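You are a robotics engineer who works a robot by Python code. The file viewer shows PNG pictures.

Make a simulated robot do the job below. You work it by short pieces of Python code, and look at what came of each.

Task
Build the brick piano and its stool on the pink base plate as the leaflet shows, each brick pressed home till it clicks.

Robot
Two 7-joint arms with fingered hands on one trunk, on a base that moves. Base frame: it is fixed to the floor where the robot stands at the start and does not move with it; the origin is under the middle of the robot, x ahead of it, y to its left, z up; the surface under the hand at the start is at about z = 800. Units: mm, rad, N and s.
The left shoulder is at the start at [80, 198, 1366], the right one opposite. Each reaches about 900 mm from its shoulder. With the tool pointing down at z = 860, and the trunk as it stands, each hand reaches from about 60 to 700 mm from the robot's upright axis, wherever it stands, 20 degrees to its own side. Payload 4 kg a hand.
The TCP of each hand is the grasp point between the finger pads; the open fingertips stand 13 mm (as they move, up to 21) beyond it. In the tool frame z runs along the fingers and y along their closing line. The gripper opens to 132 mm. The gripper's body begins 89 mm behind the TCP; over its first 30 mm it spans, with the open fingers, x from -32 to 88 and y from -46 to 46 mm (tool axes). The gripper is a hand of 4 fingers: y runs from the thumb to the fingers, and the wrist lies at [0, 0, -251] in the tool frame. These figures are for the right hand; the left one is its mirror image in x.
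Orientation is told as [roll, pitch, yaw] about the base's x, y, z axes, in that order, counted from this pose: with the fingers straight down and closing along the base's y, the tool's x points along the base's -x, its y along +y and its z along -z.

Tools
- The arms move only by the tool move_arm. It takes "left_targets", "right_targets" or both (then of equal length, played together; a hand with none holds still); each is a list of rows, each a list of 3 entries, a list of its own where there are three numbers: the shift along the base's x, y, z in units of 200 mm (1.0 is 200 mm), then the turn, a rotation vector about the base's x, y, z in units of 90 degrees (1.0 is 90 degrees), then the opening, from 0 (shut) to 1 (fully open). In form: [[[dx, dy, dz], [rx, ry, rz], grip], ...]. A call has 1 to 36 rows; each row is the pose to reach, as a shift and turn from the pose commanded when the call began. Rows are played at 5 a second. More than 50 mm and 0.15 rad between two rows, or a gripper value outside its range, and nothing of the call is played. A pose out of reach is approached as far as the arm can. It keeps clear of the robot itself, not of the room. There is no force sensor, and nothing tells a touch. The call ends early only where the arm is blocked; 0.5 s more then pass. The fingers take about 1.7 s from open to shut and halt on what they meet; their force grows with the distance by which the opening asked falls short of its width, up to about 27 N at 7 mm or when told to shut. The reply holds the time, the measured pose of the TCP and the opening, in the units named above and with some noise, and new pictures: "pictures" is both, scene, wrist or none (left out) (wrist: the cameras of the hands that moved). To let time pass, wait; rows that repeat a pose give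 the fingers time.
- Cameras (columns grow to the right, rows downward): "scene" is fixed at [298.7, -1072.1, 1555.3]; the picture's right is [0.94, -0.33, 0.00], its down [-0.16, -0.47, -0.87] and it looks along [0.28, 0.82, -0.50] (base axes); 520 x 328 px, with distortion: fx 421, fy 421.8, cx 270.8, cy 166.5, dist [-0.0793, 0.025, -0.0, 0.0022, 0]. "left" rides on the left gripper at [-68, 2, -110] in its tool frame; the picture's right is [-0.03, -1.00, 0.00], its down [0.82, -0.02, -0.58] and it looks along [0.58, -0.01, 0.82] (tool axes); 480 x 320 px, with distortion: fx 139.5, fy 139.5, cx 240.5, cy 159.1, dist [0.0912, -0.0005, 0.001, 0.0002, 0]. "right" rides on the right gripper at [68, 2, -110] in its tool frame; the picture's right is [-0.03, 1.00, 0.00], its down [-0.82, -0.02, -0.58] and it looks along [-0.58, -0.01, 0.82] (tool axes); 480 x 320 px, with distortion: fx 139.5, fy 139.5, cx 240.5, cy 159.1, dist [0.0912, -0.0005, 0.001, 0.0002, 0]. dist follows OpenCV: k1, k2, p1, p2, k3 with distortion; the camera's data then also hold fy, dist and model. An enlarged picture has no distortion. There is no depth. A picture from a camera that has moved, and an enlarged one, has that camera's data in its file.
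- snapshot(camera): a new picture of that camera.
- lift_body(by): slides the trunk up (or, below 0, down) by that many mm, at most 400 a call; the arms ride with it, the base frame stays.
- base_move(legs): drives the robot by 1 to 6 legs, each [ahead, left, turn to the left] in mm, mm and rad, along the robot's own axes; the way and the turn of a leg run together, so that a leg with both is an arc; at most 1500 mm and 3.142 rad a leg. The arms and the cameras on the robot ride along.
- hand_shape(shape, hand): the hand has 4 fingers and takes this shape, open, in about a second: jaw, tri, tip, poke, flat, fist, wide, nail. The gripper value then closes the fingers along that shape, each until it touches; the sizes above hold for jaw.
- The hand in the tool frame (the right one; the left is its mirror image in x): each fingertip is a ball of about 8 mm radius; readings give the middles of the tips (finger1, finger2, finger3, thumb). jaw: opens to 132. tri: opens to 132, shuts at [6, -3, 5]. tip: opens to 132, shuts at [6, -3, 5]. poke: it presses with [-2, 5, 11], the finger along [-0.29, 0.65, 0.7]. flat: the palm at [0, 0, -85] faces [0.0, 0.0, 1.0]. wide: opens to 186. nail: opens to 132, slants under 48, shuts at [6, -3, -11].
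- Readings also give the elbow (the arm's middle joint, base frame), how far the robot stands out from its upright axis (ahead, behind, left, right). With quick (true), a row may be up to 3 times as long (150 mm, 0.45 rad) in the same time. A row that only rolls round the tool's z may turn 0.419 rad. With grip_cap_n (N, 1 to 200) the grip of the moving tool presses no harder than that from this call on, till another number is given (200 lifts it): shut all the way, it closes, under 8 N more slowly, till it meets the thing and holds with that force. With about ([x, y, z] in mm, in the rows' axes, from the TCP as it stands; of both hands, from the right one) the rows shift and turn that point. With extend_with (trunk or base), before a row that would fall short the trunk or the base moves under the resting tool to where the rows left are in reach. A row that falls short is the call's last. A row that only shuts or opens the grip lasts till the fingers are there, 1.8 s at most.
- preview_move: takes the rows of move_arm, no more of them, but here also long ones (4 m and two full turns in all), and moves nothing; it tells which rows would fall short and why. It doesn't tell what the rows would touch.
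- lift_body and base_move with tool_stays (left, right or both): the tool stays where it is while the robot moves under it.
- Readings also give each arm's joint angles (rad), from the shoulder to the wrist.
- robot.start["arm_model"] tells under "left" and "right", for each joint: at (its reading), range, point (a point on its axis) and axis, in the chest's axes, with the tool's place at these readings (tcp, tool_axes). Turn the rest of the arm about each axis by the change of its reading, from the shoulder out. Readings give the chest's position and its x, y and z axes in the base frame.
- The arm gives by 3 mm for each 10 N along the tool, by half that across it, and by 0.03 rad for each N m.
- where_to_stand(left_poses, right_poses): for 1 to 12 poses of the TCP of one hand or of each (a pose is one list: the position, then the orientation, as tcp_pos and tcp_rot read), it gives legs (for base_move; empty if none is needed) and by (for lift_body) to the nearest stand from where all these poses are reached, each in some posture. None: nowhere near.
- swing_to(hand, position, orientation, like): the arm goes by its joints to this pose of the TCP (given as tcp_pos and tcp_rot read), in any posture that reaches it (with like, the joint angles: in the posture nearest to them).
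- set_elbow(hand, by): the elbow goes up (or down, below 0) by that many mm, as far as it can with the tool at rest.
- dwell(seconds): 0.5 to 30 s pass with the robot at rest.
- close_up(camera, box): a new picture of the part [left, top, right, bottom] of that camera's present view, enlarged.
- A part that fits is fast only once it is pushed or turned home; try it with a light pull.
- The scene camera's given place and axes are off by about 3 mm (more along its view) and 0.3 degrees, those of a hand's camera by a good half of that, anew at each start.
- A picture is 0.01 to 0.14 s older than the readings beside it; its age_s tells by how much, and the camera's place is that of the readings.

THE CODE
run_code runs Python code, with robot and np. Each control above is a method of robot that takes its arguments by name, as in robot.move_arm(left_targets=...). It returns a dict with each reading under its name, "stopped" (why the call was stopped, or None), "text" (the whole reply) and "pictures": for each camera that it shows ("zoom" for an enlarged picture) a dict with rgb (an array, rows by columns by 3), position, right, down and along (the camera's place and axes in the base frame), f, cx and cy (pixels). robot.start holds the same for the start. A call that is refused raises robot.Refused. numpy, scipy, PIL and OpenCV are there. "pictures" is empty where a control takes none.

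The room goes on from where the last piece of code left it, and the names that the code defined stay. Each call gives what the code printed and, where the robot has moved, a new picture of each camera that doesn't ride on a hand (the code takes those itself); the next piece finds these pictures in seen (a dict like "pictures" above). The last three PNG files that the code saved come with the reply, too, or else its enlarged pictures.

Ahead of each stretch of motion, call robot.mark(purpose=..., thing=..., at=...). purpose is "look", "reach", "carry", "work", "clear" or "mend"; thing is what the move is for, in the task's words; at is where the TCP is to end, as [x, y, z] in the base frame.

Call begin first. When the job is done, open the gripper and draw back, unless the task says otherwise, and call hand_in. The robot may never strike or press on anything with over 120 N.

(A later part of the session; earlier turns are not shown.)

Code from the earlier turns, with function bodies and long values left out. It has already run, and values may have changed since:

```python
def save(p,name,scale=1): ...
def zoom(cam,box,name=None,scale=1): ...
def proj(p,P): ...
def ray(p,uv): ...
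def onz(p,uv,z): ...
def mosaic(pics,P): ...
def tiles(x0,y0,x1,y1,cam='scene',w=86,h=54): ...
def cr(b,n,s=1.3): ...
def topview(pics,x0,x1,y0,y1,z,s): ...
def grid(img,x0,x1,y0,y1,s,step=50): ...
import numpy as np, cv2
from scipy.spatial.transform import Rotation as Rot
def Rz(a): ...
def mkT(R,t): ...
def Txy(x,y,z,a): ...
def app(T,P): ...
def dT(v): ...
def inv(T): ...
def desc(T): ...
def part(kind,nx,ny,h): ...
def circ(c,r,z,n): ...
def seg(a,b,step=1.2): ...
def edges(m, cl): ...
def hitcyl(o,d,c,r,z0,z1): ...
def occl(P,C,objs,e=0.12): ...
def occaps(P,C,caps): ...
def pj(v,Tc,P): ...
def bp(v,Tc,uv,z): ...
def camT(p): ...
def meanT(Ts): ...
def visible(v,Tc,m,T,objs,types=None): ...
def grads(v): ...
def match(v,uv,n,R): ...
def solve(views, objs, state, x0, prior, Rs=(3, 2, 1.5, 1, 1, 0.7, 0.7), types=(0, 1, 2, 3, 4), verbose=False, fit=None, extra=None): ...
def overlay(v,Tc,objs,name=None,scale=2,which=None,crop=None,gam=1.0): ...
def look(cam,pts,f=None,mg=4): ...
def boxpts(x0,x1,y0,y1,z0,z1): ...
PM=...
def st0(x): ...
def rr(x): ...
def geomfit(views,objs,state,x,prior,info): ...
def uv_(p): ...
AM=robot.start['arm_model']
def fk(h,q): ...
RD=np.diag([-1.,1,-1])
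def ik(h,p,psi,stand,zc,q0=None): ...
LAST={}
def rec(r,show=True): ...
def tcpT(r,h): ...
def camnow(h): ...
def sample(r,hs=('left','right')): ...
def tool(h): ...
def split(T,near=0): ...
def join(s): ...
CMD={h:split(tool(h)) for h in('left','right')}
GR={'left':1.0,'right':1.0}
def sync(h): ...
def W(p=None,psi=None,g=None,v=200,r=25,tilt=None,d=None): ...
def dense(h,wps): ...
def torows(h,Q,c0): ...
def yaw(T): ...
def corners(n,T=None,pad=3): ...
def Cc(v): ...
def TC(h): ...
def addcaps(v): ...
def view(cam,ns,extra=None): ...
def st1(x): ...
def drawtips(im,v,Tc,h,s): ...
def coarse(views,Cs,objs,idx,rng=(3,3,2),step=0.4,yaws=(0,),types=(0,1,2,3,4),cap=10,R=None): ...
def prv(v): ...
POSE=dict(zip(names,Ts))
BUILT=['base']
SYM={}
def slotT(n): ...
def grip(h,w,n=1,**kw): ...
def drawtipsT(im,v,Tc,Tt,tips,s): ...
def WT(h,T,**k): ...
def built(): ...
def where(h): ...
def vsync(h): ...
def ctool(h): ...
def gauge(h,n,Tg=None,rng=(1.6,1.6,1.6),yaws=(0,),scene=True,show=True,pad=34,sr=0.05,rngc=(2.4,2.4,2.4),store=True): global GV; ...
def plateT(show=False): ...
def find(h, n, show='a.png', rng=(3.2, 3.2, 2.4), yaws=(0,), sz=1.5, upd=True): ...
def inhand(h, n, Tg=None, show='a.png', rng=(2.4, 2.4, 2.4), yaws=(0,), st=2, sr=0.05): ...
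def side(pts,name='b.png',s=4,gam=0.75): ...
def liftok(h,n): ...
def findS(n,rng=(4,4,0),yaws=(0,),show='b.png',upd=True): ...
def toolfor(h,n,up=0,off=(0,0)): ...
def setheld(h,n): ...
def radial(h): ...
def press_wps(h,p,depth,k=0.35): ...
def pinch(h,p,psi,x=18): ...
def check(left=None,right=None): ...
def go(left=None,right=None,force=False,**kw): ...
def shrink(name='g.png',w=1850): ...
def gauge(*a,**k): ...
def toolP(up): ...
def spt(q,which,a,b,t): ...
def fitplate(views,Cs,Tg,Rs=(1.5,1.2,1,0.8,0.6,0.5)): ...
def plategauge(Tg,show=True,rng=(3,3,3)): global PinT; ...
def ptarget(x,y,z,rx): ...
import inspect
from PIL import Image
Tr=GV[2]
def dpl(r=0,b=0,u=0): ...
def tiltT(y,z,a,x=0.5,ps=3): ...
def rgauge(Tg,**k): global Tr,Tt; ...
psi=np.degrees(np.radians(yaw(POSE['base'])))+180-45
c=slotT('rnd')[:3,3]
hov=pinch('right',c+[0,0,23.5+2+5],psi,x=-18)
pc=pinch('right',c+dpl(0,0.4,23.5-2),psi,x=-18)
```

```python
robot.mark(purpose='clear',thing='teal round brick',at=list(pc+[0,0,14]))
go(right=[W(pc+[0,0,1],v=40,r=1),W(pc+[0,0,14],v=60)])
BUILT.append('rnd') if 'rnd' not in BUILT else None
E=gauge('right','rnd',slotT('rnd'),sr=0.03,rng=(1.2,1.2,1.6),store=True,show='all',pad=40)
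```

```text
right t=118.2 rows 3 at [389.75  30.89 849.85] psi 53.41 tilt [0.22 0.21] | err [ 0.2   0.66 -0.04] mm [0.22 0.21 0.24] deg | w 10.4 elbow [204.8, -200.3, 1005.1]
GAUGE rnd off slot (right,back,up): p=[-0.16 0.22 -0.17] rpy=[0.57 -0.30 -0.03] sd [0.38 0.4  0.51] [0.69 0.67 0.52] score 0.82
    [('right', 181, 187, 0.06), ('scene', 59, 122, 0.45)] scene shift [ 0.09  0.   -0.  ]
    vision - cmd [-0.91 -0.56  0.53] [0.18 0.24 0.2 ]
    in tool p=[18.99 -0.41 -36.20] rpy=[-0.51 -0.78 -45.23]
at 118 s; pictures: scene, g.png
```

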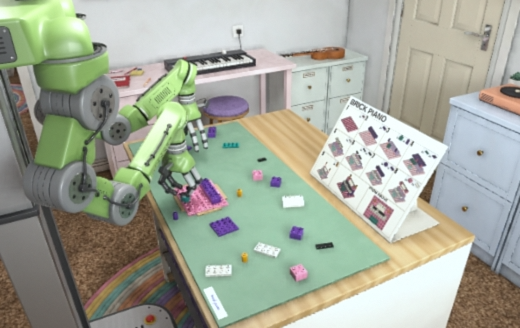

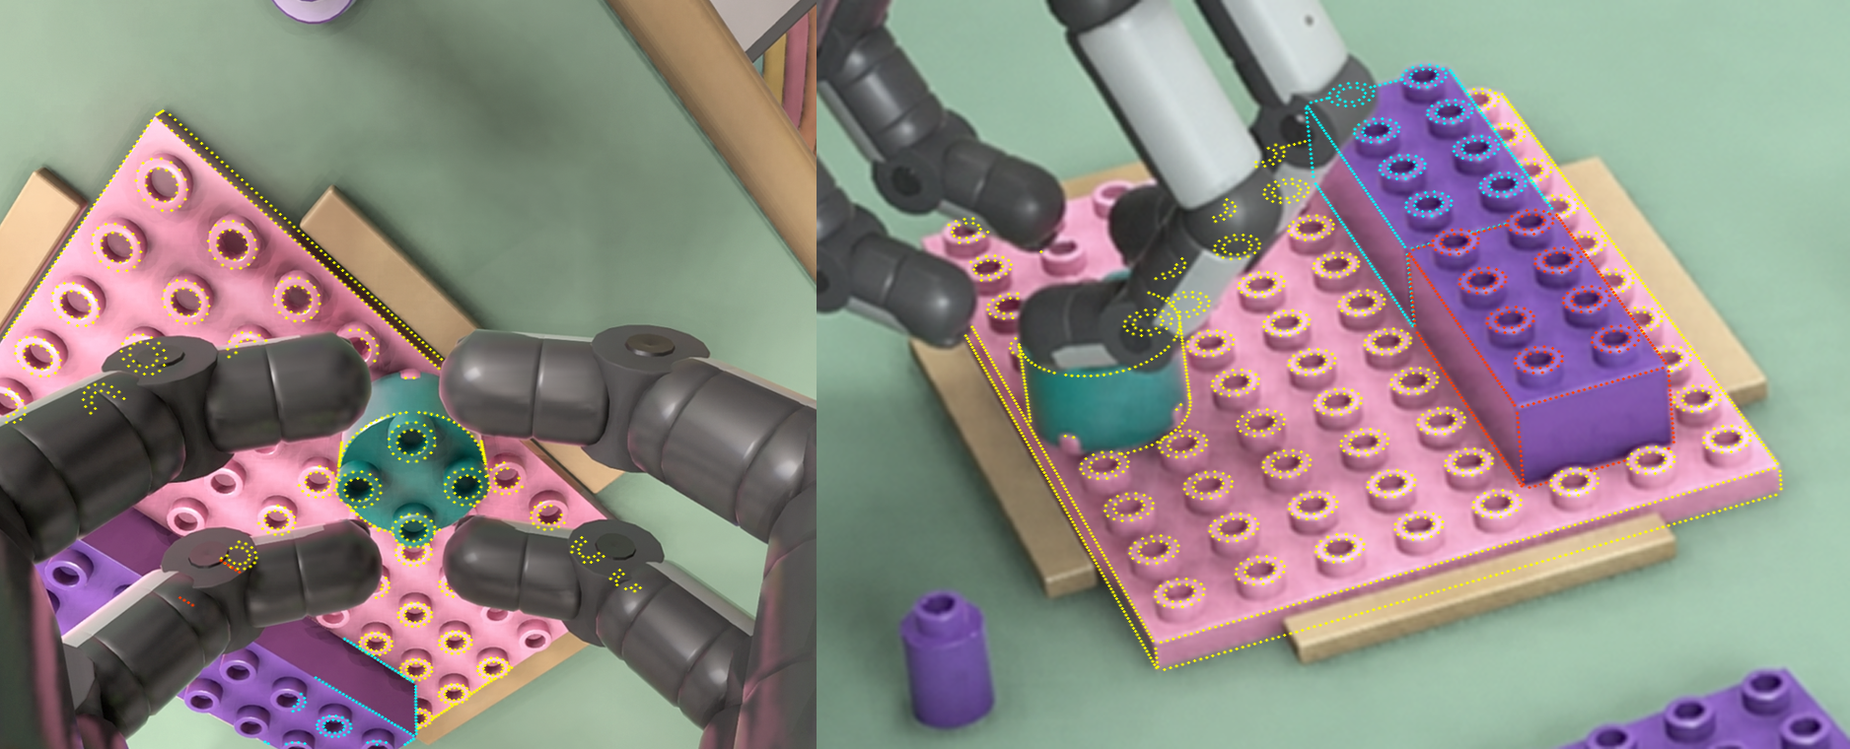

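```python
sync('left'); print(CMD['left'])
print(desc(POSE['legL']),desc(POSE['legR']),desc(slotT('legL')),desc(slotT('legR')))
def pv(h,p,psi,g=40):
    s=np.r_[p,0,0,np.radians(psi),g/132]; Q=np.array([np.r_[CMD[h],GR[h]]*(1-t)+s*t for t in (0.5,1)])
    return robot.preview_move(**{h+'_targets':torows(h,Q,CMD[h])})['text']
for nm_,p_,ps_ in [('pickL',POSE['legL'][:3,3]+[0,0,19],15),('putL',slotT('legL')[:3,3]+[0,0,19],-32),('pickR',POSE['legR'][:3,3]+[0,0,19],45),('putR',slotT('legR')[:3,3]+[0,0,19],48)]:
    for dz in (0,55):
        print(nm_,dz,pv('left',pinch('left',p_+[0,0,dz],ps_),ps_))
print(pv('right',[540,-190,890],103))
```

```text
[471.16447635 337.07946502 876.83924559  -0.0084871    0.00502094   0.34788761]
p=[400.47 328.54 807.99] rpy=[0.00 0.00 0.01] p=[357.17 -34.98 807.99] rpy=[0.00 0.00 0.01] p=[431.59 105.69 814.39] rpy=[0.00 0.00 -81.83] p=[447.50 -5.17 814.39] rpy=[0.00 0.00 -81.83]
pickL 0 every row is in reach
left fingertips at the last pose, as now bent (base frame): [[381.0, 399.0, 820.0], [346.0, 390.0, 820.0], [385.0, 247.0, 822.0], [419.0, 256.0, 822.0]]
pickL 55 left hand would fall short: row 2 (row 2: the arm would meet the robot's body; short by 31.0 mm and 0.035 rad; the last pose is in reach with the trunk moved by 50.0 mm; with extend_with the robot looks for a place from which the rows are in reach)
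left fingertips at the last pose, as now bent (base frame): [[381.0, 399.0, 875.0], [346.0, 390.0, 875.0], [385.0, 247.0, 877.0], [419.0, 256.0, 877.0]]
putL 0 every row is in reach
left fingertips at the last pose, as now bent (base frame): [[471.0, 168.0, 827.0], [440.0, 187.0, 827.0], [362.0, 61.0, 828.0], [392.0, 42.0, 828.0]]
putL 55 left hand would fall short: row 2 (row 2: the arm would meet the other arm; short by 7.0 mm and 0.035 rad; another posture of the arm reaches the last pose; with extend_with the robot looks for a place from which the rows are in reach)
left fingertips at the last pose, as now bent (base frame): [[471.0, 168.0, 882.0], [440.0, 187.0, 882.0], [362.0, 61.0, 883.0], [392.0, 42.0, 883.0]]
pickR 0 left hand would fall short: row 2 (row 2: the arm would meet the other arm; short by 177.0 mm and 0.192 rad; no clear posture reaches the last pose from here; it does with the base 100.0 mm ahead and 0.0 to the left and the trunk moved by 150.0; it does with the tool turned by [-0.367, -0.367, 0.0] rad about the base axes; with extend_with the robot looks for a place from which the rows are in reach)
left fingertips at the last pose, as now bent (base frame): [[305.0, 17.0, 820.0], [279.0, -9.0, 820.0], [384.0, -113.0, 822.0], [409.0, -88.0, 822.0]]
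pickR 55 left hand would fall short: row 2 (row 2: the arm would meet the other arm; short by 184.0 mm and 0.192 rad; no clear posture reaches the last pose from here; it does with the base 71.0 mm ahead and -71.0 to the left; it does with the tool turned by [-0.367, -0.367, 0.0] rad about the base axes; with extend_with the robot looks for a place from which the rows are in reach)
left fingertips at the last pose, as now bent (base frame): [[305.0, 17.0, 875.0], [279.0, -9.0, 875.0], [384.0, -113.0, 877.0], [409.0, -88.0, 877.0]]
putR 0 left hand would fall short: row 2 (row 2: the arm would meet the other arm; short by 121.0 mm and 0.157 rad; no clear posture reaches the last pose from here; it does with the base -141.0 mm ahead and -141.0 to the left; it does with the tool turned by [-0.384, 0.349, 0.0] rad about the base axes; with extend_with the robot looks for a place from which the rows are in reach)
left fingertips at the last pose, as now bent (base frame): [[392.0, 44.0, 827.0], [368.0, 17.0, 827.0], [478.0, -82.0, 828.0], [502.0, -55.0, 828.0]]
putR 55 left hand would fall short: row 2 (row 2: the arm would meet the other arm; short by 124.0 mm and 0.175 rad; no clear posture reaches the last pose from here; it does with the base -141.0 mm ahead and -141.0 to the left; it does with the tool turned by [-0.384, 0.349, 0.0] rad about the base axes; with extend_with the robot looks for a place from which the rows are in reach)
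left fingertips at the last pose, as now bent (base frame): [[392.0, 44.0, 882.0], [368.0, 17.0, 882.0], [478.0, -82.0, 883.0], [502.0, -55.0, 883.0]]
every row is in reach
right fingertips at the last pose, as now bent (base frame): [[532.0, -210.0, 901.0], [523.0, -175.0, 900.0], [549.0, -169.0, 902.0], [557.0, -204.0, 902.0]]
at 118 s; pictures: scene
```

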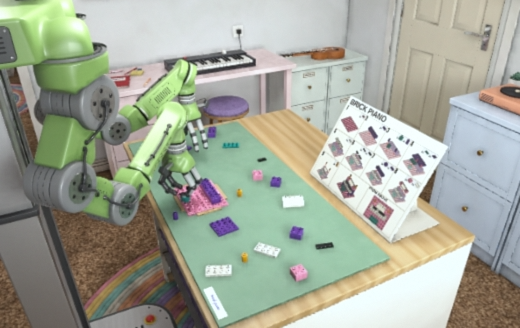

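```python
psL=18
hL=pinch('left',POSE['legL'][:3,3]+[0,0,42],psL)
robot.mark(purpose='reach',thing='purple round leg (left)',at=list(hL))
r=rec(robot.lift_body(by=100,tool_stays='both')); print(r['text'][:600]); print(r['chest position'])
sync('left'); sync('right'); print(CMD)
LW=[W(hL+[8,0,22],psi=psL,g=60,tilt=[0,0],v=150,r=15),W(hL,g=40,v=100)]
RW=[W(CMD['right'][:3]+[8,-12,32],v=150,r=20),W([540,-190,890],psi=103,g=80,tilt=[0,0],v=220)]
print(check(LW,RW))
```

```text
clock: 120.3
left_tcp_pos: [470.8, 335.1, 874.1]
left_tcp_rot: [-0.008, 0.003, 0.347]
left_width: 130.8
left_shape: tip
left_fingertips: [[-18.4, 73.6, 6.6], [17.7, 74.1, 6.1], [18.0, -73.7, 5.5], [-17.2, -74.3, 4.7]]
left_joint angles: [0.316, -0.396, 1.171, 1.225, 2.019, 2.679, -2.806]
left_elbow: [209.7, 210.8, 1026.5]
right_tcp_pos: [388.5, 30.0, 849.9]
right_tcp_rot: [0.005, 0.001, 0.932]
right_width: 10.3
right_shape: nail
right_fingertips: [[18.3, 13.5, -10.9], [-17.8, 12.8, -9.8], [-18.2, -13.4, -10.8], [18.3, -13.5, -10.8]]
right_joint angles: [-0.757, -0.672, 1.234, 1.367, 2.164, 2.4
[87.5, -32.5, 1282.4]
{'left': array([471.95223058, 335.14786433, 874.81973066,  -0.00857031,   0.00155128,   0.34822676]), 'right': array([388.29216935,  30.05087871, 849.32101918,   0.0027732 ,   0.00540845,   0.93168053])}
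(True, 'every row is in reach\nleft fingertips at the last pose, as now bent (base frame): [[377.0, 400.0, 845.0], [342.0, 389.0, 845.0], [388.0, 248.0, 846.0], [422.0, 259.0, 846.0]]\nright fingertips at the last pose, as now bent (base frame): [[531.0, -210.0, 901.0], [523.0, -175.0, 901.0], [549.0, -169.0, 902.0], [557.0, -205.0, 901.0]]')
at 120 s; pictures: scene
```

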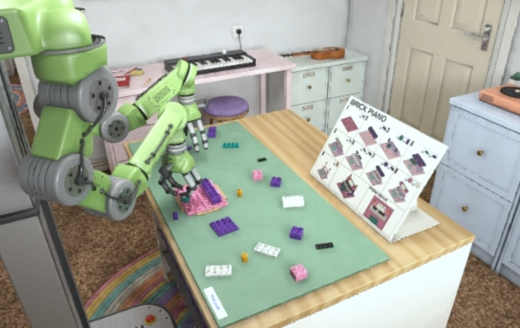

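```python
print(r['text'][600:])
go(left=LW,right=RW,grip_cap_n=200)
TL=find('left','legL')
for n_ in ('A','C','rnd'):
    E=gauge(None,n_,slotT(n_),sr=0.03,rng=(0.8,0.8,1.2),show=False)
```

```text
99, 0.555]
right_elbow: [201.3, -204.7, 1022.9]
right hand out of reach, approached as far as the arm can: row 1
trunk travel left (down, up): [-687.0, 153.0]
robot x, y, heading: [86.9, -33.4, 0.144]
stands out: [528.0, 275.0, 399.0, 353.0]
chest position: [87.5, -32.5, 1282.4]
chest axes: [[0.99, 0.1409, -0.0012], [-0.1409, 0.99, -0.0006], [0.0012, 0.0008, 1.0]]
left t=123.5 rows 10 at [382.75 321.88 851.26] psi 17.90 tilt [-0.05 -0.05] | err [-0.6  -1.09  1.28] mm [-0.05 -0.05 -0.1 ] deg | w 37.7 elbow [128.0, 168.3, 1011.3]
right t=123.5 rows 10 at [ 539.99 -188.52  890.19] psi 103.23 tilt [0.06 0.05] | err [-0.01  1.48  0.19] mm [0.06 0.05 0.23] deg | w 78.6 elbow [240.4, -215.0, 1066.5]
 view 0 obj 0 n 130 / 131 med 0.47 px (0.08 mm)
found legL p=[400.32 327.52 807.03] rpy=[0.00 0.00 0.01] vs map [-0.15 -1.01 -0.95] cmd-rep [ 0.6   1.09 -1.28] sd [0.31 0.14 0.87 0.  ] score 0.91
GAUGE A off slot (right,back,up): p=[-0.06 0.07 -0.16] rpy=[-0.01 -0.10 0.06] sd [2.11 0.7  1.33] [0.78 0.51 0.42] score 0.90
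    [('scene', 338, 383, 0.19)] scene shift [ 0.2 -0.1 -0. ]
GAUGE C off slot (right,back,up): p=[-0.13 0.22 -0.07] rpy=[0.18 0.28 -0.09] sd [2.03 0.67 1.36] [0.69 0.49 0.38] score 0.89
    [('scene', 388, 439, 0.17)] scene shift [ 0.19 -0.1  -0.  ]
GAUGE rnd off slot (right,back,up): p=[-0.47 -0.10 0.01] rpy=[-0.00 0.35 0.10] sd [0.6  2.09 1.38] [1.03 0.92 1.28] score 0.95
    [('scene', 216, 248, 0.23)] scene shift [ 0.15 -0.06 -0.  ]
at 123 s; pictures: scene, a.png
```

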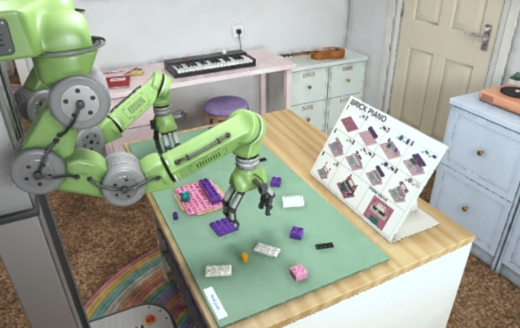

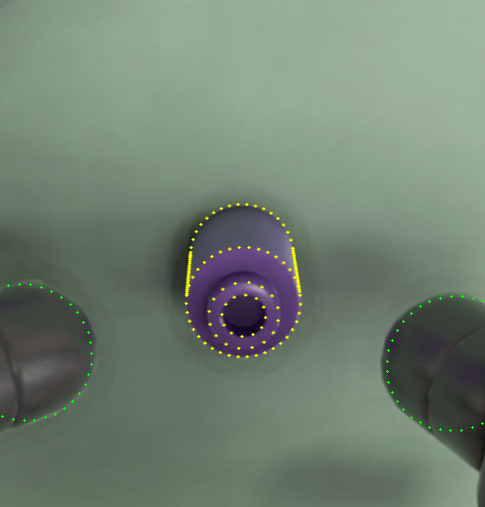

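```python
print(LAST['left_fingertips'])
def pairmid(h,cam=True):
    f=np.array(LAST[h+'_fingertips'],float); s=(1 if h=='right' else -1)*(1 if cam else -1); return f[f[:,0]*s>0].mean(0)
pm=pairmid('left'); print(pm)
def tcp_for(h,pt,psi,pm):
    R=Rz(np.radians(psi))@RD; return np.asarray(pt)-R@pm
pg=tcp_for('left',np.r_[TL[:2,3],807.5+13],psL,pm); print(pg)
robot.mark(purpose='reach',thing='purple round leg (left)',at=list(pg))
go(left=[W(pg+[0,0,10],psi=psL,tilt=[0,0],g=28,v=80,r=3),W(pg,g=24,v=60)])
POSE['legL']=TL
TL=find('left','legL',rng=(1.6,1.6,1.6)); pm=pairmid('left'); print(LAST['left_fingertips'])
print('leg in tool',app(inv(ctool('left')),TL[:3,3]),'pair',pm)
```

```text
[[-18.3, 25.6, 4.4], [17.5, 25.3, 5.5], [17.6, -26.2, 4.8], [-18.0, -26.1, 4.7]]
[-18.15  -0.25   4.55]
[382.98113828 322.15401215 825.05      ]
left t=124.6 rows 3 at [382.39 323.16 825.27] psi 17.81 tilt [-0.17 -0.09] | err [-0.59  1.01  0.22] mm [-0.17 -0.09 -0.19] deg | w 23.2 elbow [123.5, 166.4, 1008.9]
 view 0 obj 0 n 125 / 127 med 0.52 px (0.08 mm)
found legL p=[400.03 326.70 807.57] rpy=[0.00 0.00 0.01] vs map [-0.29 -0.83  0.53] cmd-rep [ 0.59 -1.01 -0.22] sd [0.29 0.13 0.67 0.  ] score 0.91
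[[-18.1, 15.7, 2.7], [17.4, 15.2, 3.2], [17.8, -15.3, 2.4], [-17.6, -16.8, 4.5]]
leg in tool [-17.61225283  -0.88666422  17.49027406] pair [-17.85  -0.55   3.6 ]
at 125 s; pictures: scene, a.png
```

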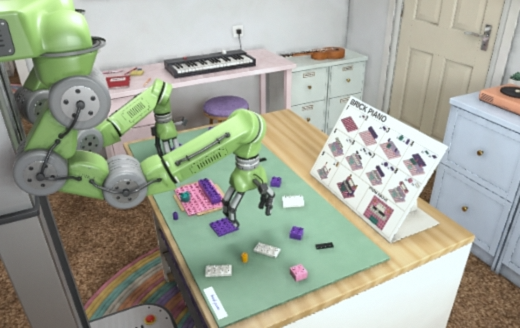

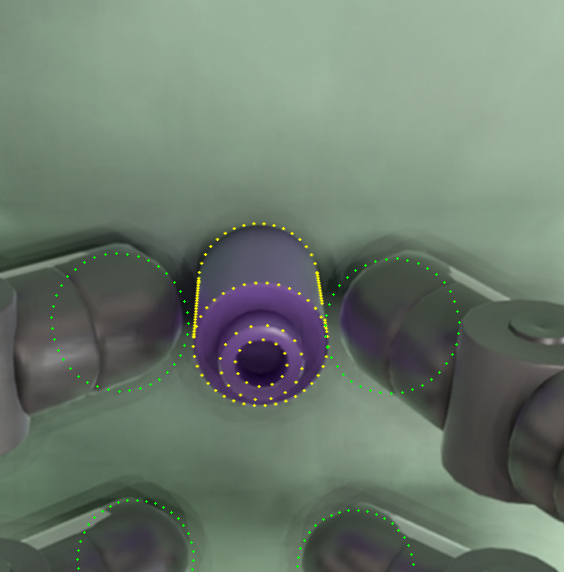

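```python
_=grip('left',0,grip_cap_n=8)
robot.mark(purpose='carry',thing='purple round leg (left)',at=list(pinch('left',slotT('legL')[:3,3]+[0,0,18],-34)))
go(left=[W(d=[2,-6,18],v=80)])
Tg=TL.copy(); Tg[:3,3]+=[2,-6,18]
T=inhand('left','legL',Tg,rng=(3,3,4),sr=0.1)
print(LAST['left_fingertips'])
```

```text
left t=125.9 width 0.3 tips [[-18.7, 12.0, 6.0], [18.0, 6.6, 5.0], [18.3, -5.5, 6.0], [-17.7, -11.2, 5.9]] off [-0.51  0.97  0.31]
STOPPED: stopped in row 2 (left hand): the arm was blocked (arm near the robot's body); the commanded pose is now the measured one
clock: 126.7
left_tcp_pos: [382.8, 322.2, 826.4]
left_tcp_rot: [-0.006, 0.0, 0.313]
left_width: 0.0
left_shape: tip
left_fingertips: [[-18.3, 10.6, 6.0], [18.4, 5.1, 4.3], [18.5, -3.1, 4.8], [-17.6, -7.8, 4.2]]
left_joint angles: [0.408, -0.75, 1.154, 1.492, 2.211, 2.433, -2.742]
left_elbow: [123.5, 166.4, 1008.9]
right_tcp_pos: [539.5, -190.1, 890.6]
right_tcp_rot: [-0.001, -0.001, 1.802]
right_width: 78.6
right_shape: nail
right_fingertips: [[18.1, 48.2, 4.5], [-18.0, 47.8, 4.2], [-18.3, -47.7, 5.4], [18.9, -48.4, 5.0]]
right_joint angles: [0.063, -0.661, 1.539, 1.061, 2.142, 2.52, -1.152]
right_elbow: [243.8, -213.6, 1062.1]
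left joints allow a turn about the tool's z of: [0.0, -6.109]
trunk travel left (down, up): [-683.0, 157.0]
robot x, y, heading: [86.9, -33.4, 0.144]
stands out: [503.0, 275.0, 366.0, 314.0]
chest position: [87.3, -32.7, 1277.7]
chest axes: [[0.99, 0.1409, -0.0011], [-0.1409, 0.99, -0.0002], [0.0011, 0.0003, 1.0]]
stopped in row 2 (left hand): the arm was blocked (arm near the robot's body); the commanded pose is now the measured one
left t=126.7 rows 2 at [383.73 322.66 826.4 ] psi 17.94 tilt [-0.19  0.02] | err [ -1.25   6.51 -16.65] mm [-0.11  0.06  0.04] deg | w 0.0 elbow [123.5, 166.4, 1008.9]
 view 0 obj 0 n 56 / 58 med 0.25 px (0.04 mm)
held legL in tool p=[17.04 1.20 -16.94] rpy=[-0.12 -1.33 -17.89] sd [0.48 0.45 0.97] [1.17 0.81 0.01] score 0.84
[[-18.3, 10.6, 6.0], [18.4, 5.1, 4.3], [18.5, -3.1, 4.8], [-17.6, -7.8, 4.2]]
at 127 s; pictures: scene, a.png
```

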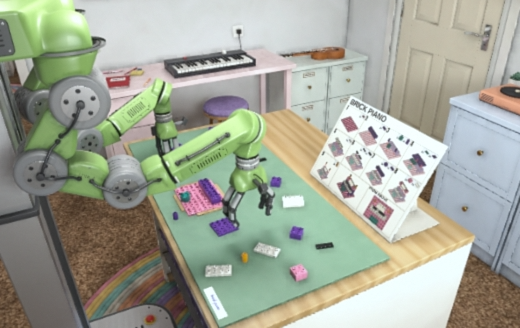

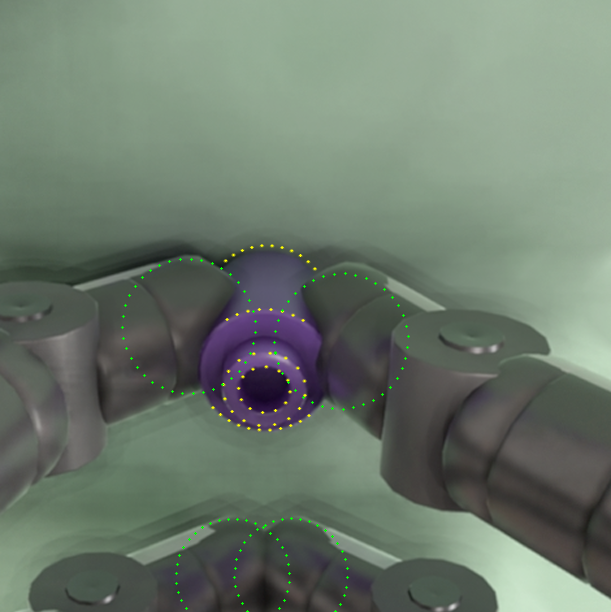

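```python
r=rec(robot.lift_body(by=60,tool_stays='right')); print(r['chest position'],r['left_tcp_pos'],r['right_tcp_pos'],r['left_elbow'],r['left_fingertips'])
sync('left'); sync('right'); GR['left']=0.0
T=inhand('left','legL',None,rng=(2,2,3),sr=0.1)
psP=-34
tg=pinch('left',slotT('legL')[:3,3]+[0,0,17.5+12],psP)
LW=[W(CMD['left'][:3]+[25,-50,-8],v=180,r=30,tilt=[0,0]),W(tg+[-6,25,14],psi=psP+4,v=200,r=20),W(tg,psi=psP,v=80)]
print(check(LW))
```

```text
STOPPED: the arm was blocked (arm near the robot's body); the commanded pose is now the measured one
[87.5, -32.1, 1281.6] [382.9, 323.3, 831.3] [540.8, -188.1, 890.0] [125.5, 164.4, 1014.4] [[-18.3, 10.6, 6.0], [18.4, 5.1, 4.3], [18.5, -3.1, 4.8], [-17.6, -7.8, 4.2]]
 view 0 obj 0 n 56 / 58 med 0.34 px (0.05 mm)
held legL in tool p=[17.34 1.44 -16.63] rpy=[0.58 -1.53 -17.89] sd [0.6  0.69 1.03] [1.69 0.97 0.01] score 0.82
(True, 'every row is in reach\nleft fingertips at the last pose, as now bent (base frame): [[437.0, 115.0, 837.0], [403.0, 130.0, 839.0], [399.0, 124.0, 839.0], [426.0, 99.0, 838.0]]')
at 128 s; pictures: scene, a.png
```

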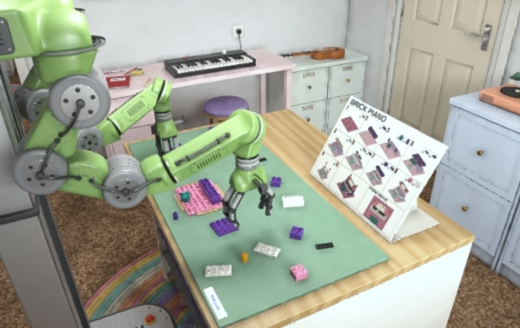

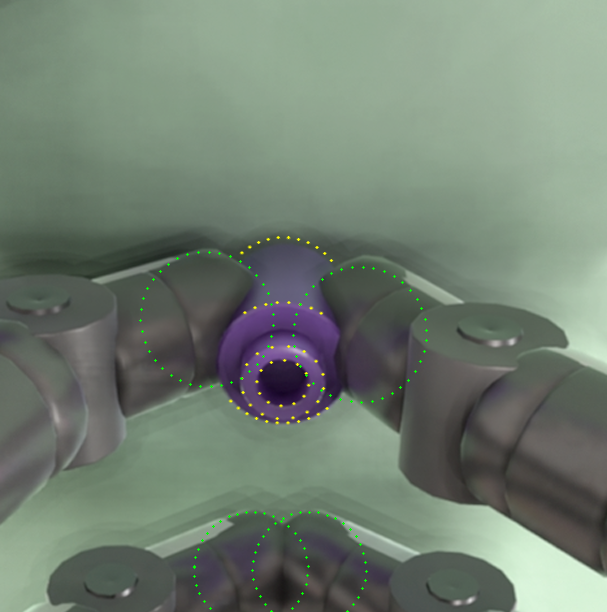

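```python
r=rec(robot.set_elbow(hand='left',by=25)); print(r['text'][:420]); print([l for l in r['text'].split('\n') if 'allow' in l or 'chest p' in l])
```

```text
clock: 128.3
left_tcp_pos: [383.6, 321.9, 830.4]
left_tcp_rot: [-0.004, 0.0, 0.311]
left_width: 0.0
left_shape: tip
left_fingertips: [[-18.3, 10.6, 6.0], [18.4, 5.1, 4.3], [18.5, -3.1, 4.8], [-17.6, -7.8, 4.2]]
left_joint angles: [0.408, -0.75, 1.162, 1.485, 2.21, 2.436, -2.744]
left_elbow: [126.4, 165.5, 1012.6]
left hand out of reach, approached as far as the arm can: row 1
right_tcp_pos: [540.5, -188.5, 890.0]
rig
['chest position: [87.4, -32.2, 1281.7]']
at 128 s; pictures: scene
```

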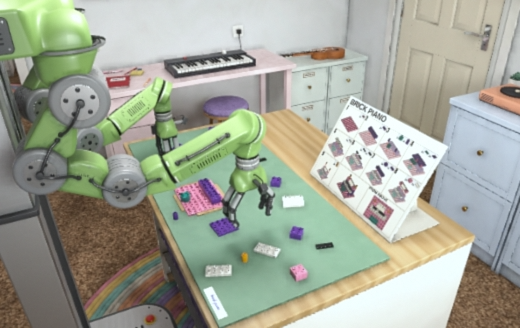

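```python
print(r['text'][420:])
sync('left')
for d in ([20,0,0],[0,20,0],[0,-20,0],[0,0,20],[20,0,10],[15,15,8],[-10,0,0],[30,-30,10]):
    print(d,robot.preview_move(left_targets=[[list(np.array(d)/200),[0,0,0],0]])['text'].split('\n')[0])
for k,v_ in AM['left'].items() if isinstance(AM['left'],dict) else enumerate(AM['left']): print(k,v_)
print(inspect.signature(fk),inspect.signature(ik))
p=zoom('scene',[0,30,220,230]); Image.fromarray(p['rgb']).save('b.png')
```

```text
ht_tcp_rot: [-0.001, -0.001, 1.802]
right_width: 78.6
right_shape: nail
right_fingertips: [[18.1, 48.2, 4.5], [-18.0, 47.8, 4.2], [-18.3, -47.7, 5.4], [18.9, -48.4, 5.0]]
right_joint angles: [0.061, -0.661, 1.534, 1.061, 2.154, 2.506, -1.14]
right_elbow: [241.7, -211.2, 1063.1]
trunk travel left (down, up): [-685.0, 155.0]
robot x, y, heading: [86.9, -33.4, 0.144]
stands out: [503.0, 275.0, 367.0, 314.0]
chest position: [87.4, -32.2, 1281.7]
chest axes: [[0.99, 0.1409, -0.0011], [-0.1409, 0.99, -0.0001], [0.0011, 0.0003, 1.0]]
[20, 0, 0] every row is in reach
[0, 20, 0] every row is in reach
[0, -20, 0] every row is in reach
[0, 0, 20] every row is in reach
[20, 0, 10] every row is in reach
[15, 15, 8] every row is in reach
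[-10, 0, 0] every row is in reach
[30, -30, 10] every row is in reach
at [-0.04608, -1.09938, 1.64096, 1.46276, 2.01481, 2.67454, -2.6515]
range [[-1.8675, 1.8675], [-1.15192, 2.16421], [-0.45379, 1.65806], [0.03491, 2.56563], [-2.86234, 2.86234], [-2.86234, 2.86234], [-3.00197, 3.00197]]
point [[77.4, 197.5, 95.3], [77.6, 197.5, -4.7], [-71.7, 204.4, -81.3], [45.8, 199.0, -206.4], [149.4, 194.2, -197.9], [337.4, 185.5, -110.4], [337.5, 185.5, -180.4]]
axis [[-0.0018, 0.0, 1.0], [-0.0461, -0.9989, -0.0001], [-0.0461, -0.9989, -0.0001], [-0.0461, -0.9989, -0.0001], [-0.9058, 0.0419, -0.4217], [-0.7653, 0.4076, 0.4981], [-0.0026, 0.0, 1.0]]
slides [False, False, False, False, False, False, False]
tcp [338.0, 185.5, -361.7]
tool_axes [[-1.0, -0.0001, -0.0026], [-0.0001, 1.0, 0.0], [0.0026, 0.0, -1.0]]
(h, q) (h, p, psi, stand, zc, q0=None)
at 128 s; pictures: scene, b.png
```

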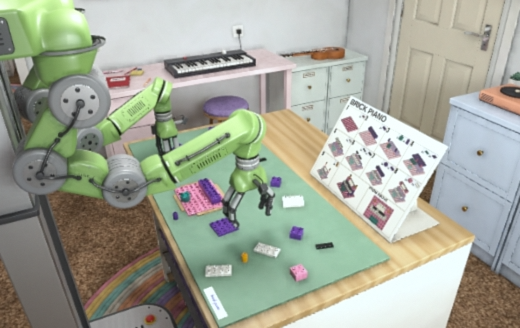

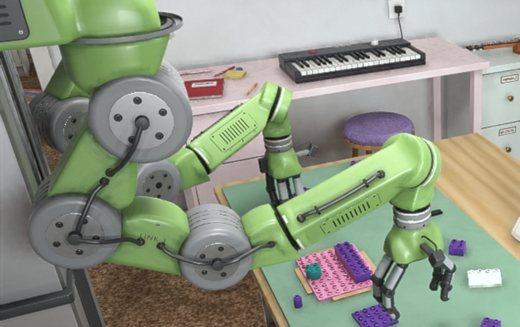

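```python
robot.mark(purpose='carry',thing='purple round leg (left)',at=list(tg))
LW=[W(CMD['left'][:3]+[14,-32,2],v=120,r=15,tilt=[0,0]),W([408,225,853],psi=-5,v=200,r=30),W(tg+[-3,22,8],psi=psP+3,v=200,r=12),W(tg,psi=psP,v=80)]
go(left=LW)
SYM['legL']=0
E=gauge('left','legL',sr=0.08,rng=(2,2,2),pad=30)
print(LAST['left_fingertips'])
```

```text
STOPPED: stopped in row 4 (right hand): the arm was blocked; the commanded pose is now the measured one
clock: 129.8
left_tcp_pos: [395.5, 296.1, 834.0]
left_tcp_rot: [0.001, -0.002, 0.287]
left_width: 0.0
left_shape: tip
left_fingertips: [[-18.3, 10.6, 6.0], [18.4, 5.1, 4.3], [18.5, -3.1, 4.8], [-17.6, -7.8, 4.2]]
left_joint angles: [0.302, -0.757, 1.164, 1.504, 2.189, 2.456, -2.679]
left_elbow: [122.8, 167.1, 1013.1]
right_tcp_pos: [540.6, -188.2, 890.5]
right_tcp_rot: [-0.001, -0.001, 1.802]
right_width: 78.6
right_shape: nail
right_fingertips: [[18.1, 48.2, 4.5], [-18.0, 47.8, 4.2], [-18.3, -47.7, 5.4], [18.9, -48.4, 5.0]]
right_joint angles: [0.061, -0.663, 1.534, 1.061, 2.152, 2.506, -1.14]
right_elbow: [241.7, -211.2, 1063.1]
left joints allow a turn about the tool's z of: [0.0, -5.934]
trunk travel left (down, up): [-685.0, 155.0]
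robot x, y, heading: [86.9, -33.4, 0.144]
stands out: [503.0, 275.0, 338.0, 314.0]
chest position: [87.3, -32.1, 1281.6]
chest axes: [[0.99, 0.1409, -0.0011], [-0.1409, 0.99, -0.0002], [0.001, 0.0003, 1.0]]
stopped in row 4 (right hand): the arm was blocked; the commanded pose is now the measured one
left t=129.8 rows 10 at [396.31 297.55 834.79] psi 16.41 tilt [ 0.36 -0.07] | err [-20.36 181.79  -9.09] mm [ 0.36 -0.07 50.41] deg | w 0.0 elbow [122.8, 167.1, 1013.1]
GAUGE legL off slot (right,back,up): p=[-198.45 9.49 3.82] rpy=[0.56 -0.51 80.35] sd [0.64 0.68 1.09] [1.44 0.84 0.01] score 0.49
    [('left', 57, 58, 0.05), ('scene', 4, 59, 0.92)] scene shift [ 0.07 -0.19 -0.  ]
    vision - cmd [-19.6  181.47  -8.88] [ 0.27 -0.13 50.43]
    in tool p=[16.79 1.48 -16.87] rpy=[0.29 -0.40 -17.90]
[[-18.3, 10.6, 6.0], [18.4, 5.1, 4.3], [18.5, -3.1, 4.8], [-17.6, -7.8, 4.2]]
at 130 s; pictures: scene, g.png
```

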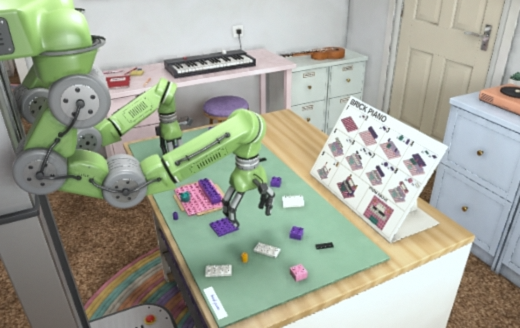

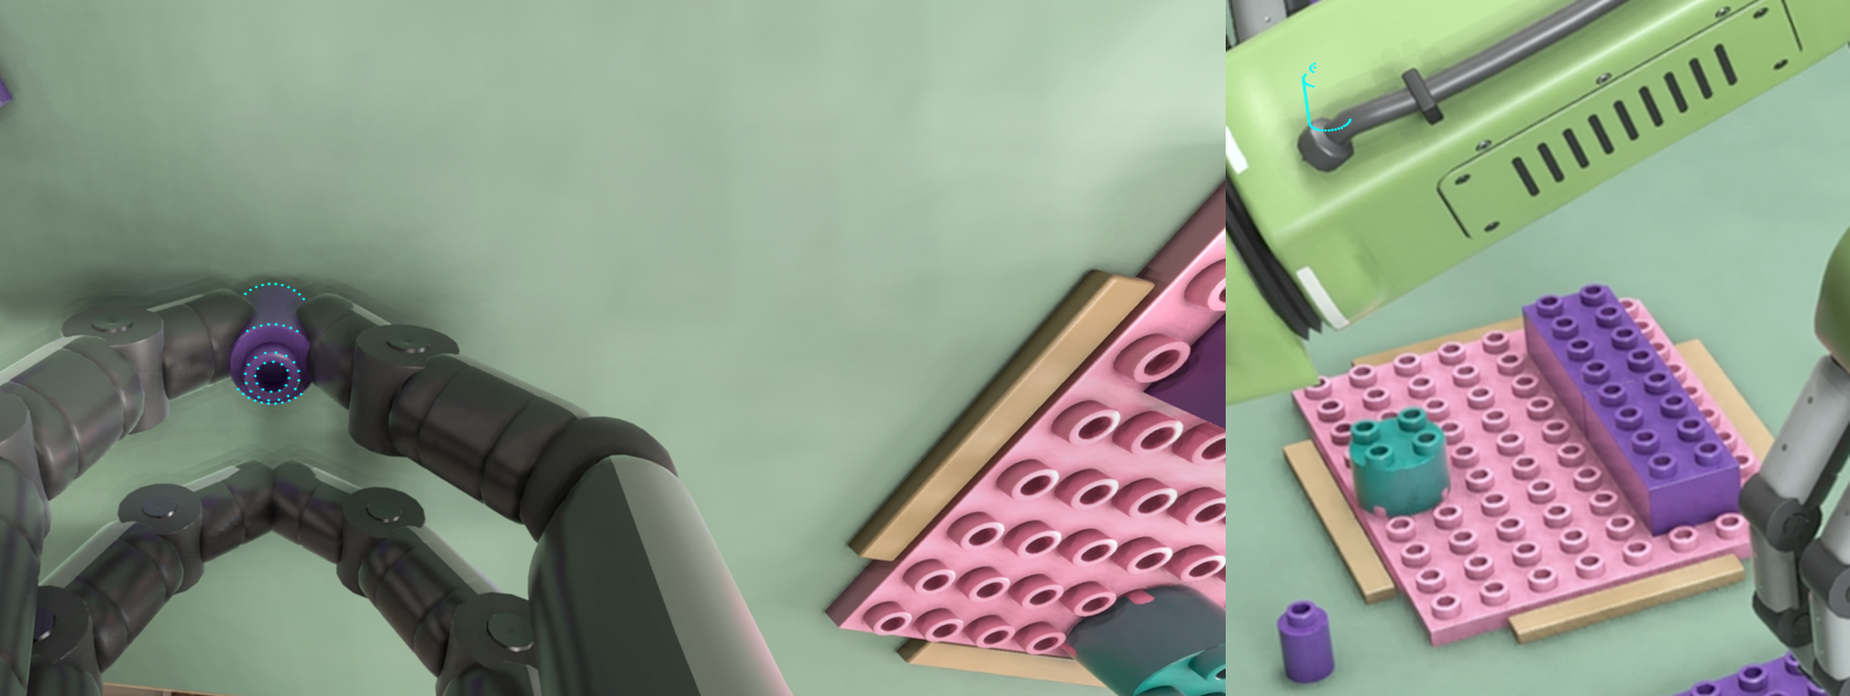

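```python
sync('left'); sync('right')
LW=[W([440,245,846],v=110,r=30,tilt=[0,0]),W([432,170,856],psi=-12,v=130,r=30),W(tg+[2,20,8],psi=psP+3,v=130,r=12),W(tg,psi=psP,v=80)]
print(check(LW))
r=go(left=LW)
if not r['stopped']:
    E=gauge('left','legL',sr=0.08,rng=(2,2,2),pad=30)
print(LAST['left_fingertips'],LAST['left_joint angles'])
```

```text
(True, 'every row is in reach\nleft fingertips at the last pose, as now bent (base frame): [[436.0, 114.0, 837.0], [403.0, 129.0, 839.0], [398.0, 122.0, 839.0], [426.0, 98.0, 838.0]]')
STOPPED: stopped in row 2 (right hand): the arm was blocked; the commanded pose is now the measured one
clock: 130.5
left_tcp_pos: [396.2, 295.7, 834.6]
left_tcp_rot: [0.001, -0.001, 0.286]
left_width: 0.0
left_shape: tip
left_fingertips: [[-18.3, 10.6, 6.0], [18.4, 5.1, 4.3], [18.5, -3.1, 4.8], [-17.6, -7.8, 4.2]]
left_joint angles: [0.298, -0.754, 1.166, 1.497, 2.187, 2.459, -2.679]
left_elbow: [120.9, 166.8, 1012.8]
right_tcp_pos: [540.2, -187.7, 891.3]
right_tcp_rot: [-0.001, -0.001, 1.802]
right_width: 78.6
right_shape: nail
right_fingertips: [[18.1, 48.2, 4.5], [-18.0, 47.8, 4.2], [-18.3, -47.7, 5.4], [18.9, -48.4, 5.0]]
right_joint angles: [0.059, -0.661, 1.536, 1.059, 2.152, 2.508, -1.14]
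right_elbow: [240.5, -212.2, 1061.8]
left joints allow a turn about the tool's z of: [0.0, -5.934]
trunk travel left (down, up): [-685.0, 155.0]
robot x, y, heading: [86.9, -33.4, 0.144]
stands out: [503.0, 275.0, 337.0, 313.0]
chest position: [87.4, -32.2, 1281.7]
chest axes: [[0.99, 0.1409, -0.0011], [-0.1409, 0.99, -0.0001], [0.0011, 0.0003, 1.0]]
stopped in row 2 (right hand): the arm was blocked; the commanded pose is now the measured one
left t=130.5 rows 11 at [397.54 297.12 834.4 ] psi 16.32 tilt [ 0.13 -0.05] | err [-19.13 181.36  -9.49] mm [ 0.13 -0.05 50.32] deg | w 0.0 elbow [120.9, 166.8, 1012.8]
[[-18.3, 10.6, 6.0], [18.4, 5.1, 4.3], [18.5, -3.1, 4.8], [-17.6, -7.8, 4.2]] [0.298, -0.754, 1.166, 1.497, 2.187, 2.459, -2.679]
at 130 s; pictures: scene
```

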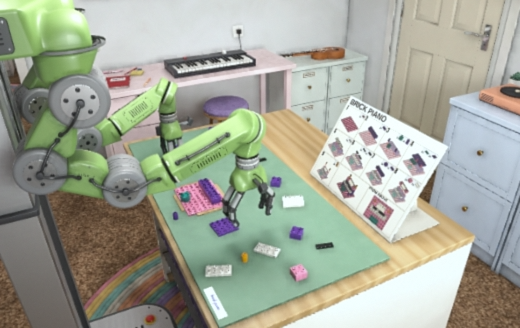

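```python
print(robot.preview_move(right_targets=[[[0,0,0],[0,0,0],0.6]])['text'])
print(robot.preview_move(left_targets=[[[0,0,0],[0,0,0],0.0]])['text'])
for d in ([20,0,0],[-20,0,0],[0,20,0],[0,-20,0],[0,0,20],[0,0,-20]):
    print(d,robot.preview_move(right_targets=[[list(np.array(d)/200),[0,0,0],0.6]])['text'].split('\n')[0])
print([np.round(app(tool('right'),np.array(f)),0) for f in LAST['right_fingertips']])
print([np.round(app(tool('left'),np.array(f)),0) for f in LAST['left_fingertips']])
for a in (-5,-10,-20,10):
    print(a,robot.preview_move(left_targets=[[[0,0,0],[0,0,a/90],0.0]])['text'].split('\n')[0])
Image.fromarray(robot.snapshot(camera='left')['pictures']['left']['rgb']).resize((960,640)).save('a.png')
Image.fromarray(robot.snapshot(camera='right')['pictures']['right']['rgb']).resize((960,640)).save('b.png')
```

```text
every row is in reach
right fingertips at the last pose, as now bent (base frame): [[497.0, -217.0, 886.0], [489.0, -182.0, 886.0], [582.0, -160.0, 886.0], [591.0, -196.0, 886.0]]
every row is in reach
left fingertips at the last pose, as now bent (base frame): [[410.0, 312.0, 829.0], [378.0, 296.0, 831.0], [380.0, 288.0, 831.0], [416.0, 293.0, 830.0]]
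[20, 0, 0] every row is in reach
[-20, 0, 0] every row is in reach
[0, 20, 0] every row is in reach
[0, -20, 0] every row is in reach
[0, 0, 20] every row is in reach
[0, 0, -20] every row is in reach
[array([ 497., -217.,  886.]), array([ 489., -181.,  886.]), array([ 582., -159.,  885.]), array([ 591., -195.,  885.])]
[array([412., 312., 828.]), array([378., 297., 830.]), array([381., 289., 830.]), array([417., 295., 830.])]
-5 every row is in reach
-10 every row is in reach
-20 every row is in reach
10 every row is in reach
at 130 s; pictures: scene, a.png, b.png
```

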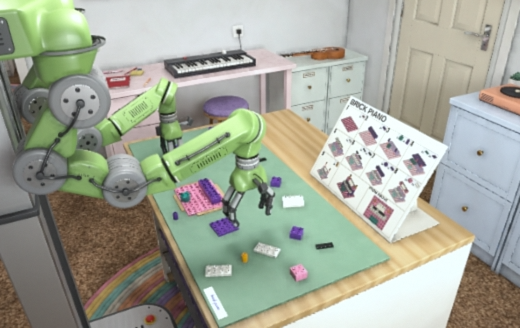

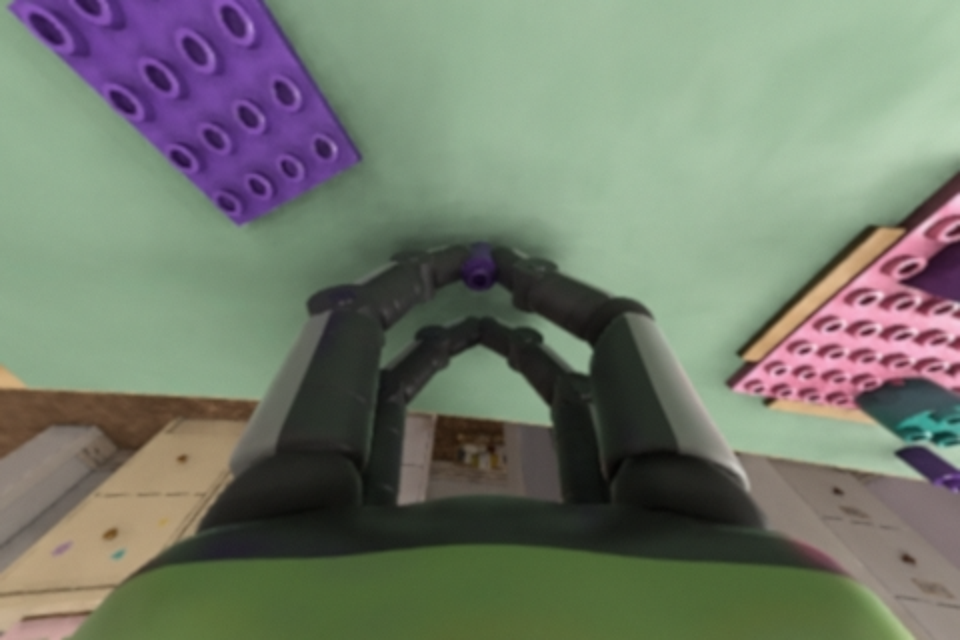

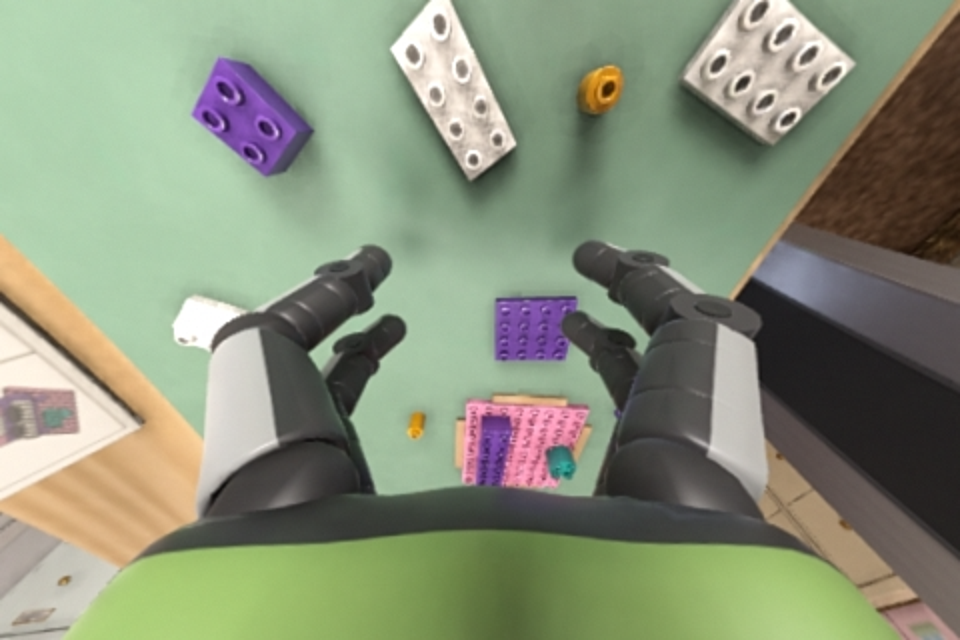

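```python
sync('left'); sync('right')
LW=[W([440,245,846],v=110,r=30,tilt=[0,0]),W([432,170,856],psi=-12,v=130,r=30),W(tg+[2,20,8],psi=psP+3,v=130,r=12),W(tg,psi=psP,v=80)]
r=go(left=LW,right=[W(d=[0,0,0.01])])
if not r['stopped']:
    E=gauge('left','legL',sr=0.08,rng=(2,2,2),pad=30)
print(LAST['left_fingertips'],LAST['left_joint angles'])
```

```text
left t=133.2 rows 11 at [414.74 114.49 844.67] psi -33.69 tilt [-0.26 -0.17] | err [-1.92 -1.27  0.78] mm [-0.26 -0.17  0.31] deg | w 0.0 elbow [118.7, 178.3, 1031.2]
right t=133.2 rows 11 at [ 539.8  -188.22  890.04] psi 103.21 tilt [0.11 0.06] | err [-0.23 -0.17 -0.09] mm [ 0.01  0.03 -0.02] deg | w 78.6 elbow [241.8, -210.6, 1061.8]
GAUGE legL off slot (right,back,up): p=[-1.04 -0.64 11.83] rpy=[-0.82 -0.44 30.24] sd [0.33 0.33 0.68] [0.91 0.71 0.01] score 0.80
    [('left', 56, 58, 0.06), ('scene', 28, 51, 0.43)] scene shift [ 0.14 -0.08 -0.  ]
    vision - cmd [ 0.07 -0.99 -0.01] [-0.27 -0.11  0.23]
    in tool p=[16.15 1.10 -17.72] rpy=[-0.74 -0.16 -17.83]
[[-18.3, 10.6, 6.0], [18.4, 5.1, 4.3], [18.5, -3.1, 4.8], [-17.6, -7.8, 4.2]] [-0.347, -0.829, 1.274, 1.443, 2.229, 2.41, -2.869]
at 133 s; pictures: scene, g.png
```

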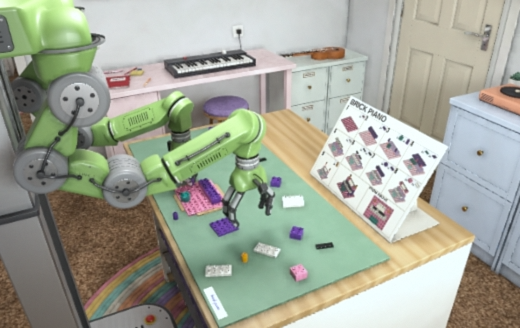

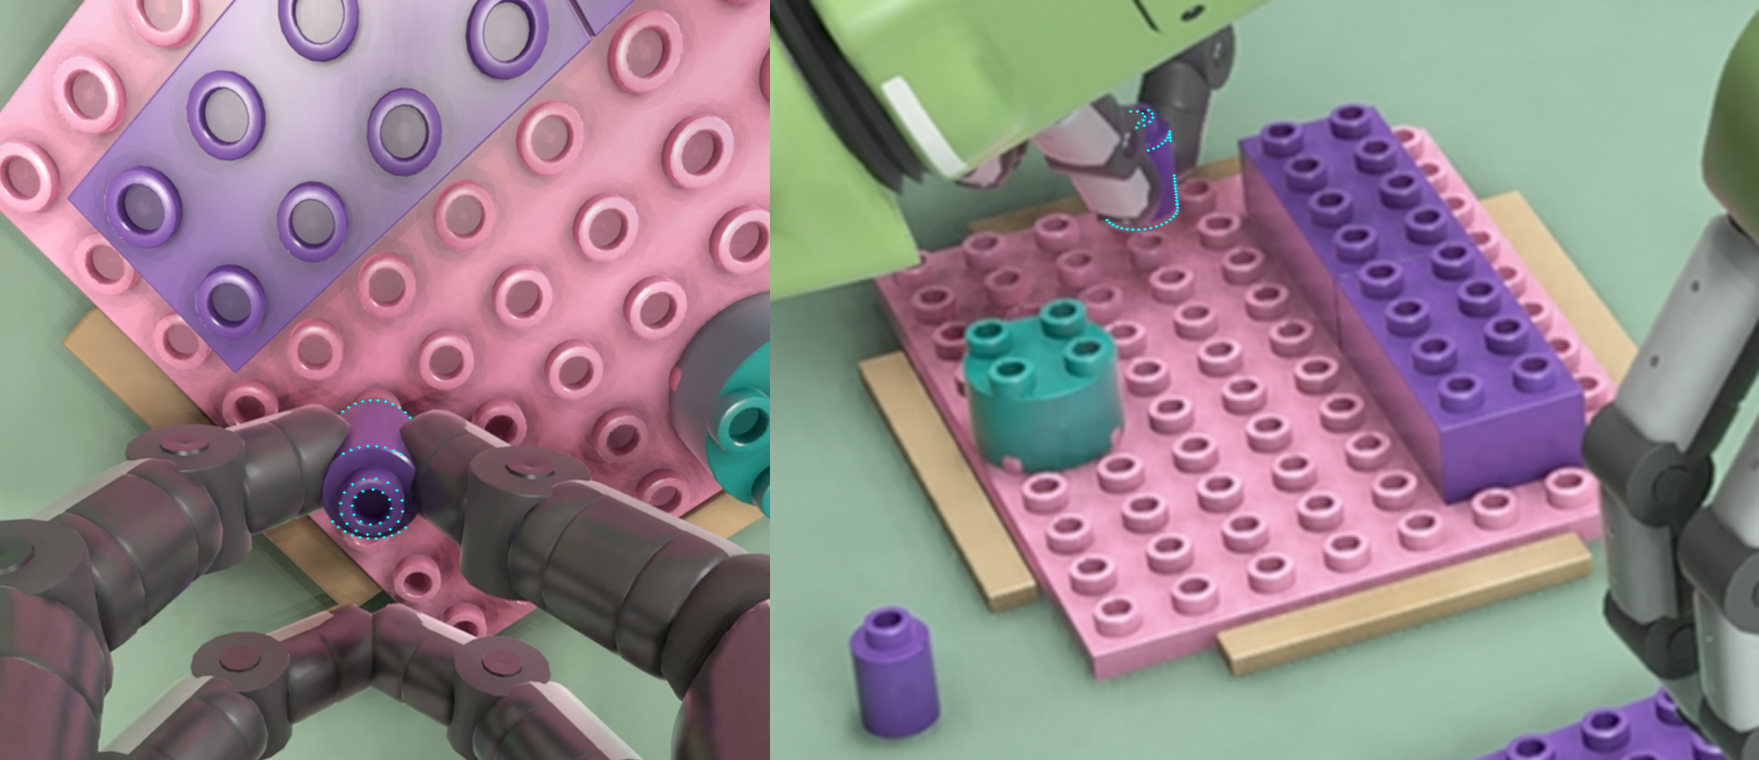

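```python
def aimT(h,n,up,off=(0,0),ktilt=1.0,kyaw=1.0,Tp=None,Tt=None):
    # tool pose that puts the gauged part at its slot + up
    Tp=GV[2] if Tp is None else Tp; Tt=ctool(h) if Tt is None else Tt; S_=slotT(n)
    rv=Rot.from_matrix(S_[:3,:3]@Tp[:3,:3].T)
    z=Tp[:3,2]; ax=np.cross(z,[0,0,1])*ktilt; R1=Rot.from_rotvec(ax).as_matrix()
    a=0 if PM[n]['nx']==1 and PM[n]['ny']==1 else np.radians((yaw(S_)-yaw(Tp)+180)%360-180)*kyaw
    R=Rz(a)@R1; p=S_[:3,3]+dpl(off[0],off[1],up)
    return mkT(R,p)@Txy(*(-Tp[:3,3]),0)@Tt
T1=aimT('left','legL',5.4,ktilt=0.5)
go(left=[WT('left',T1,v=30)])
E=gauge('left','legL',sr=0.03,rng=(1.2,1.2,1.2),pad=30)
```

```text
left t=134.0 rows 2 at [417.08 112.41 838.11] psi -33.65 tilt [ 0.19 -0.3 ] | err [-0.38 -1.29  0.65] mm [ 0.03 -0.01  0.12] deg | w 0.0 elbow [117.5, 178.2, 1027.5]
GAUGE legL off slot (right,back,up): p=[0.89 0.13 6.32] rpy=[0.17 0.05 30.35] sd [0.35 0.33 0.72] [0.86 0.68 0.01] score 0.81
    [('left', 56, 58, 0.07), ('scene', 26, 43, 0.35)] scene shift [ 0.15 -0.05 -0.  ]
    vision - cmd [ 0.38 -0.59  0.7 ] [0.   0.08 0.08]
    in tool p=[16.23 0.80 -17.48] rpy=[-0.10 0.05 -17.79]
at 134 s; pictures: scene, g.png
```

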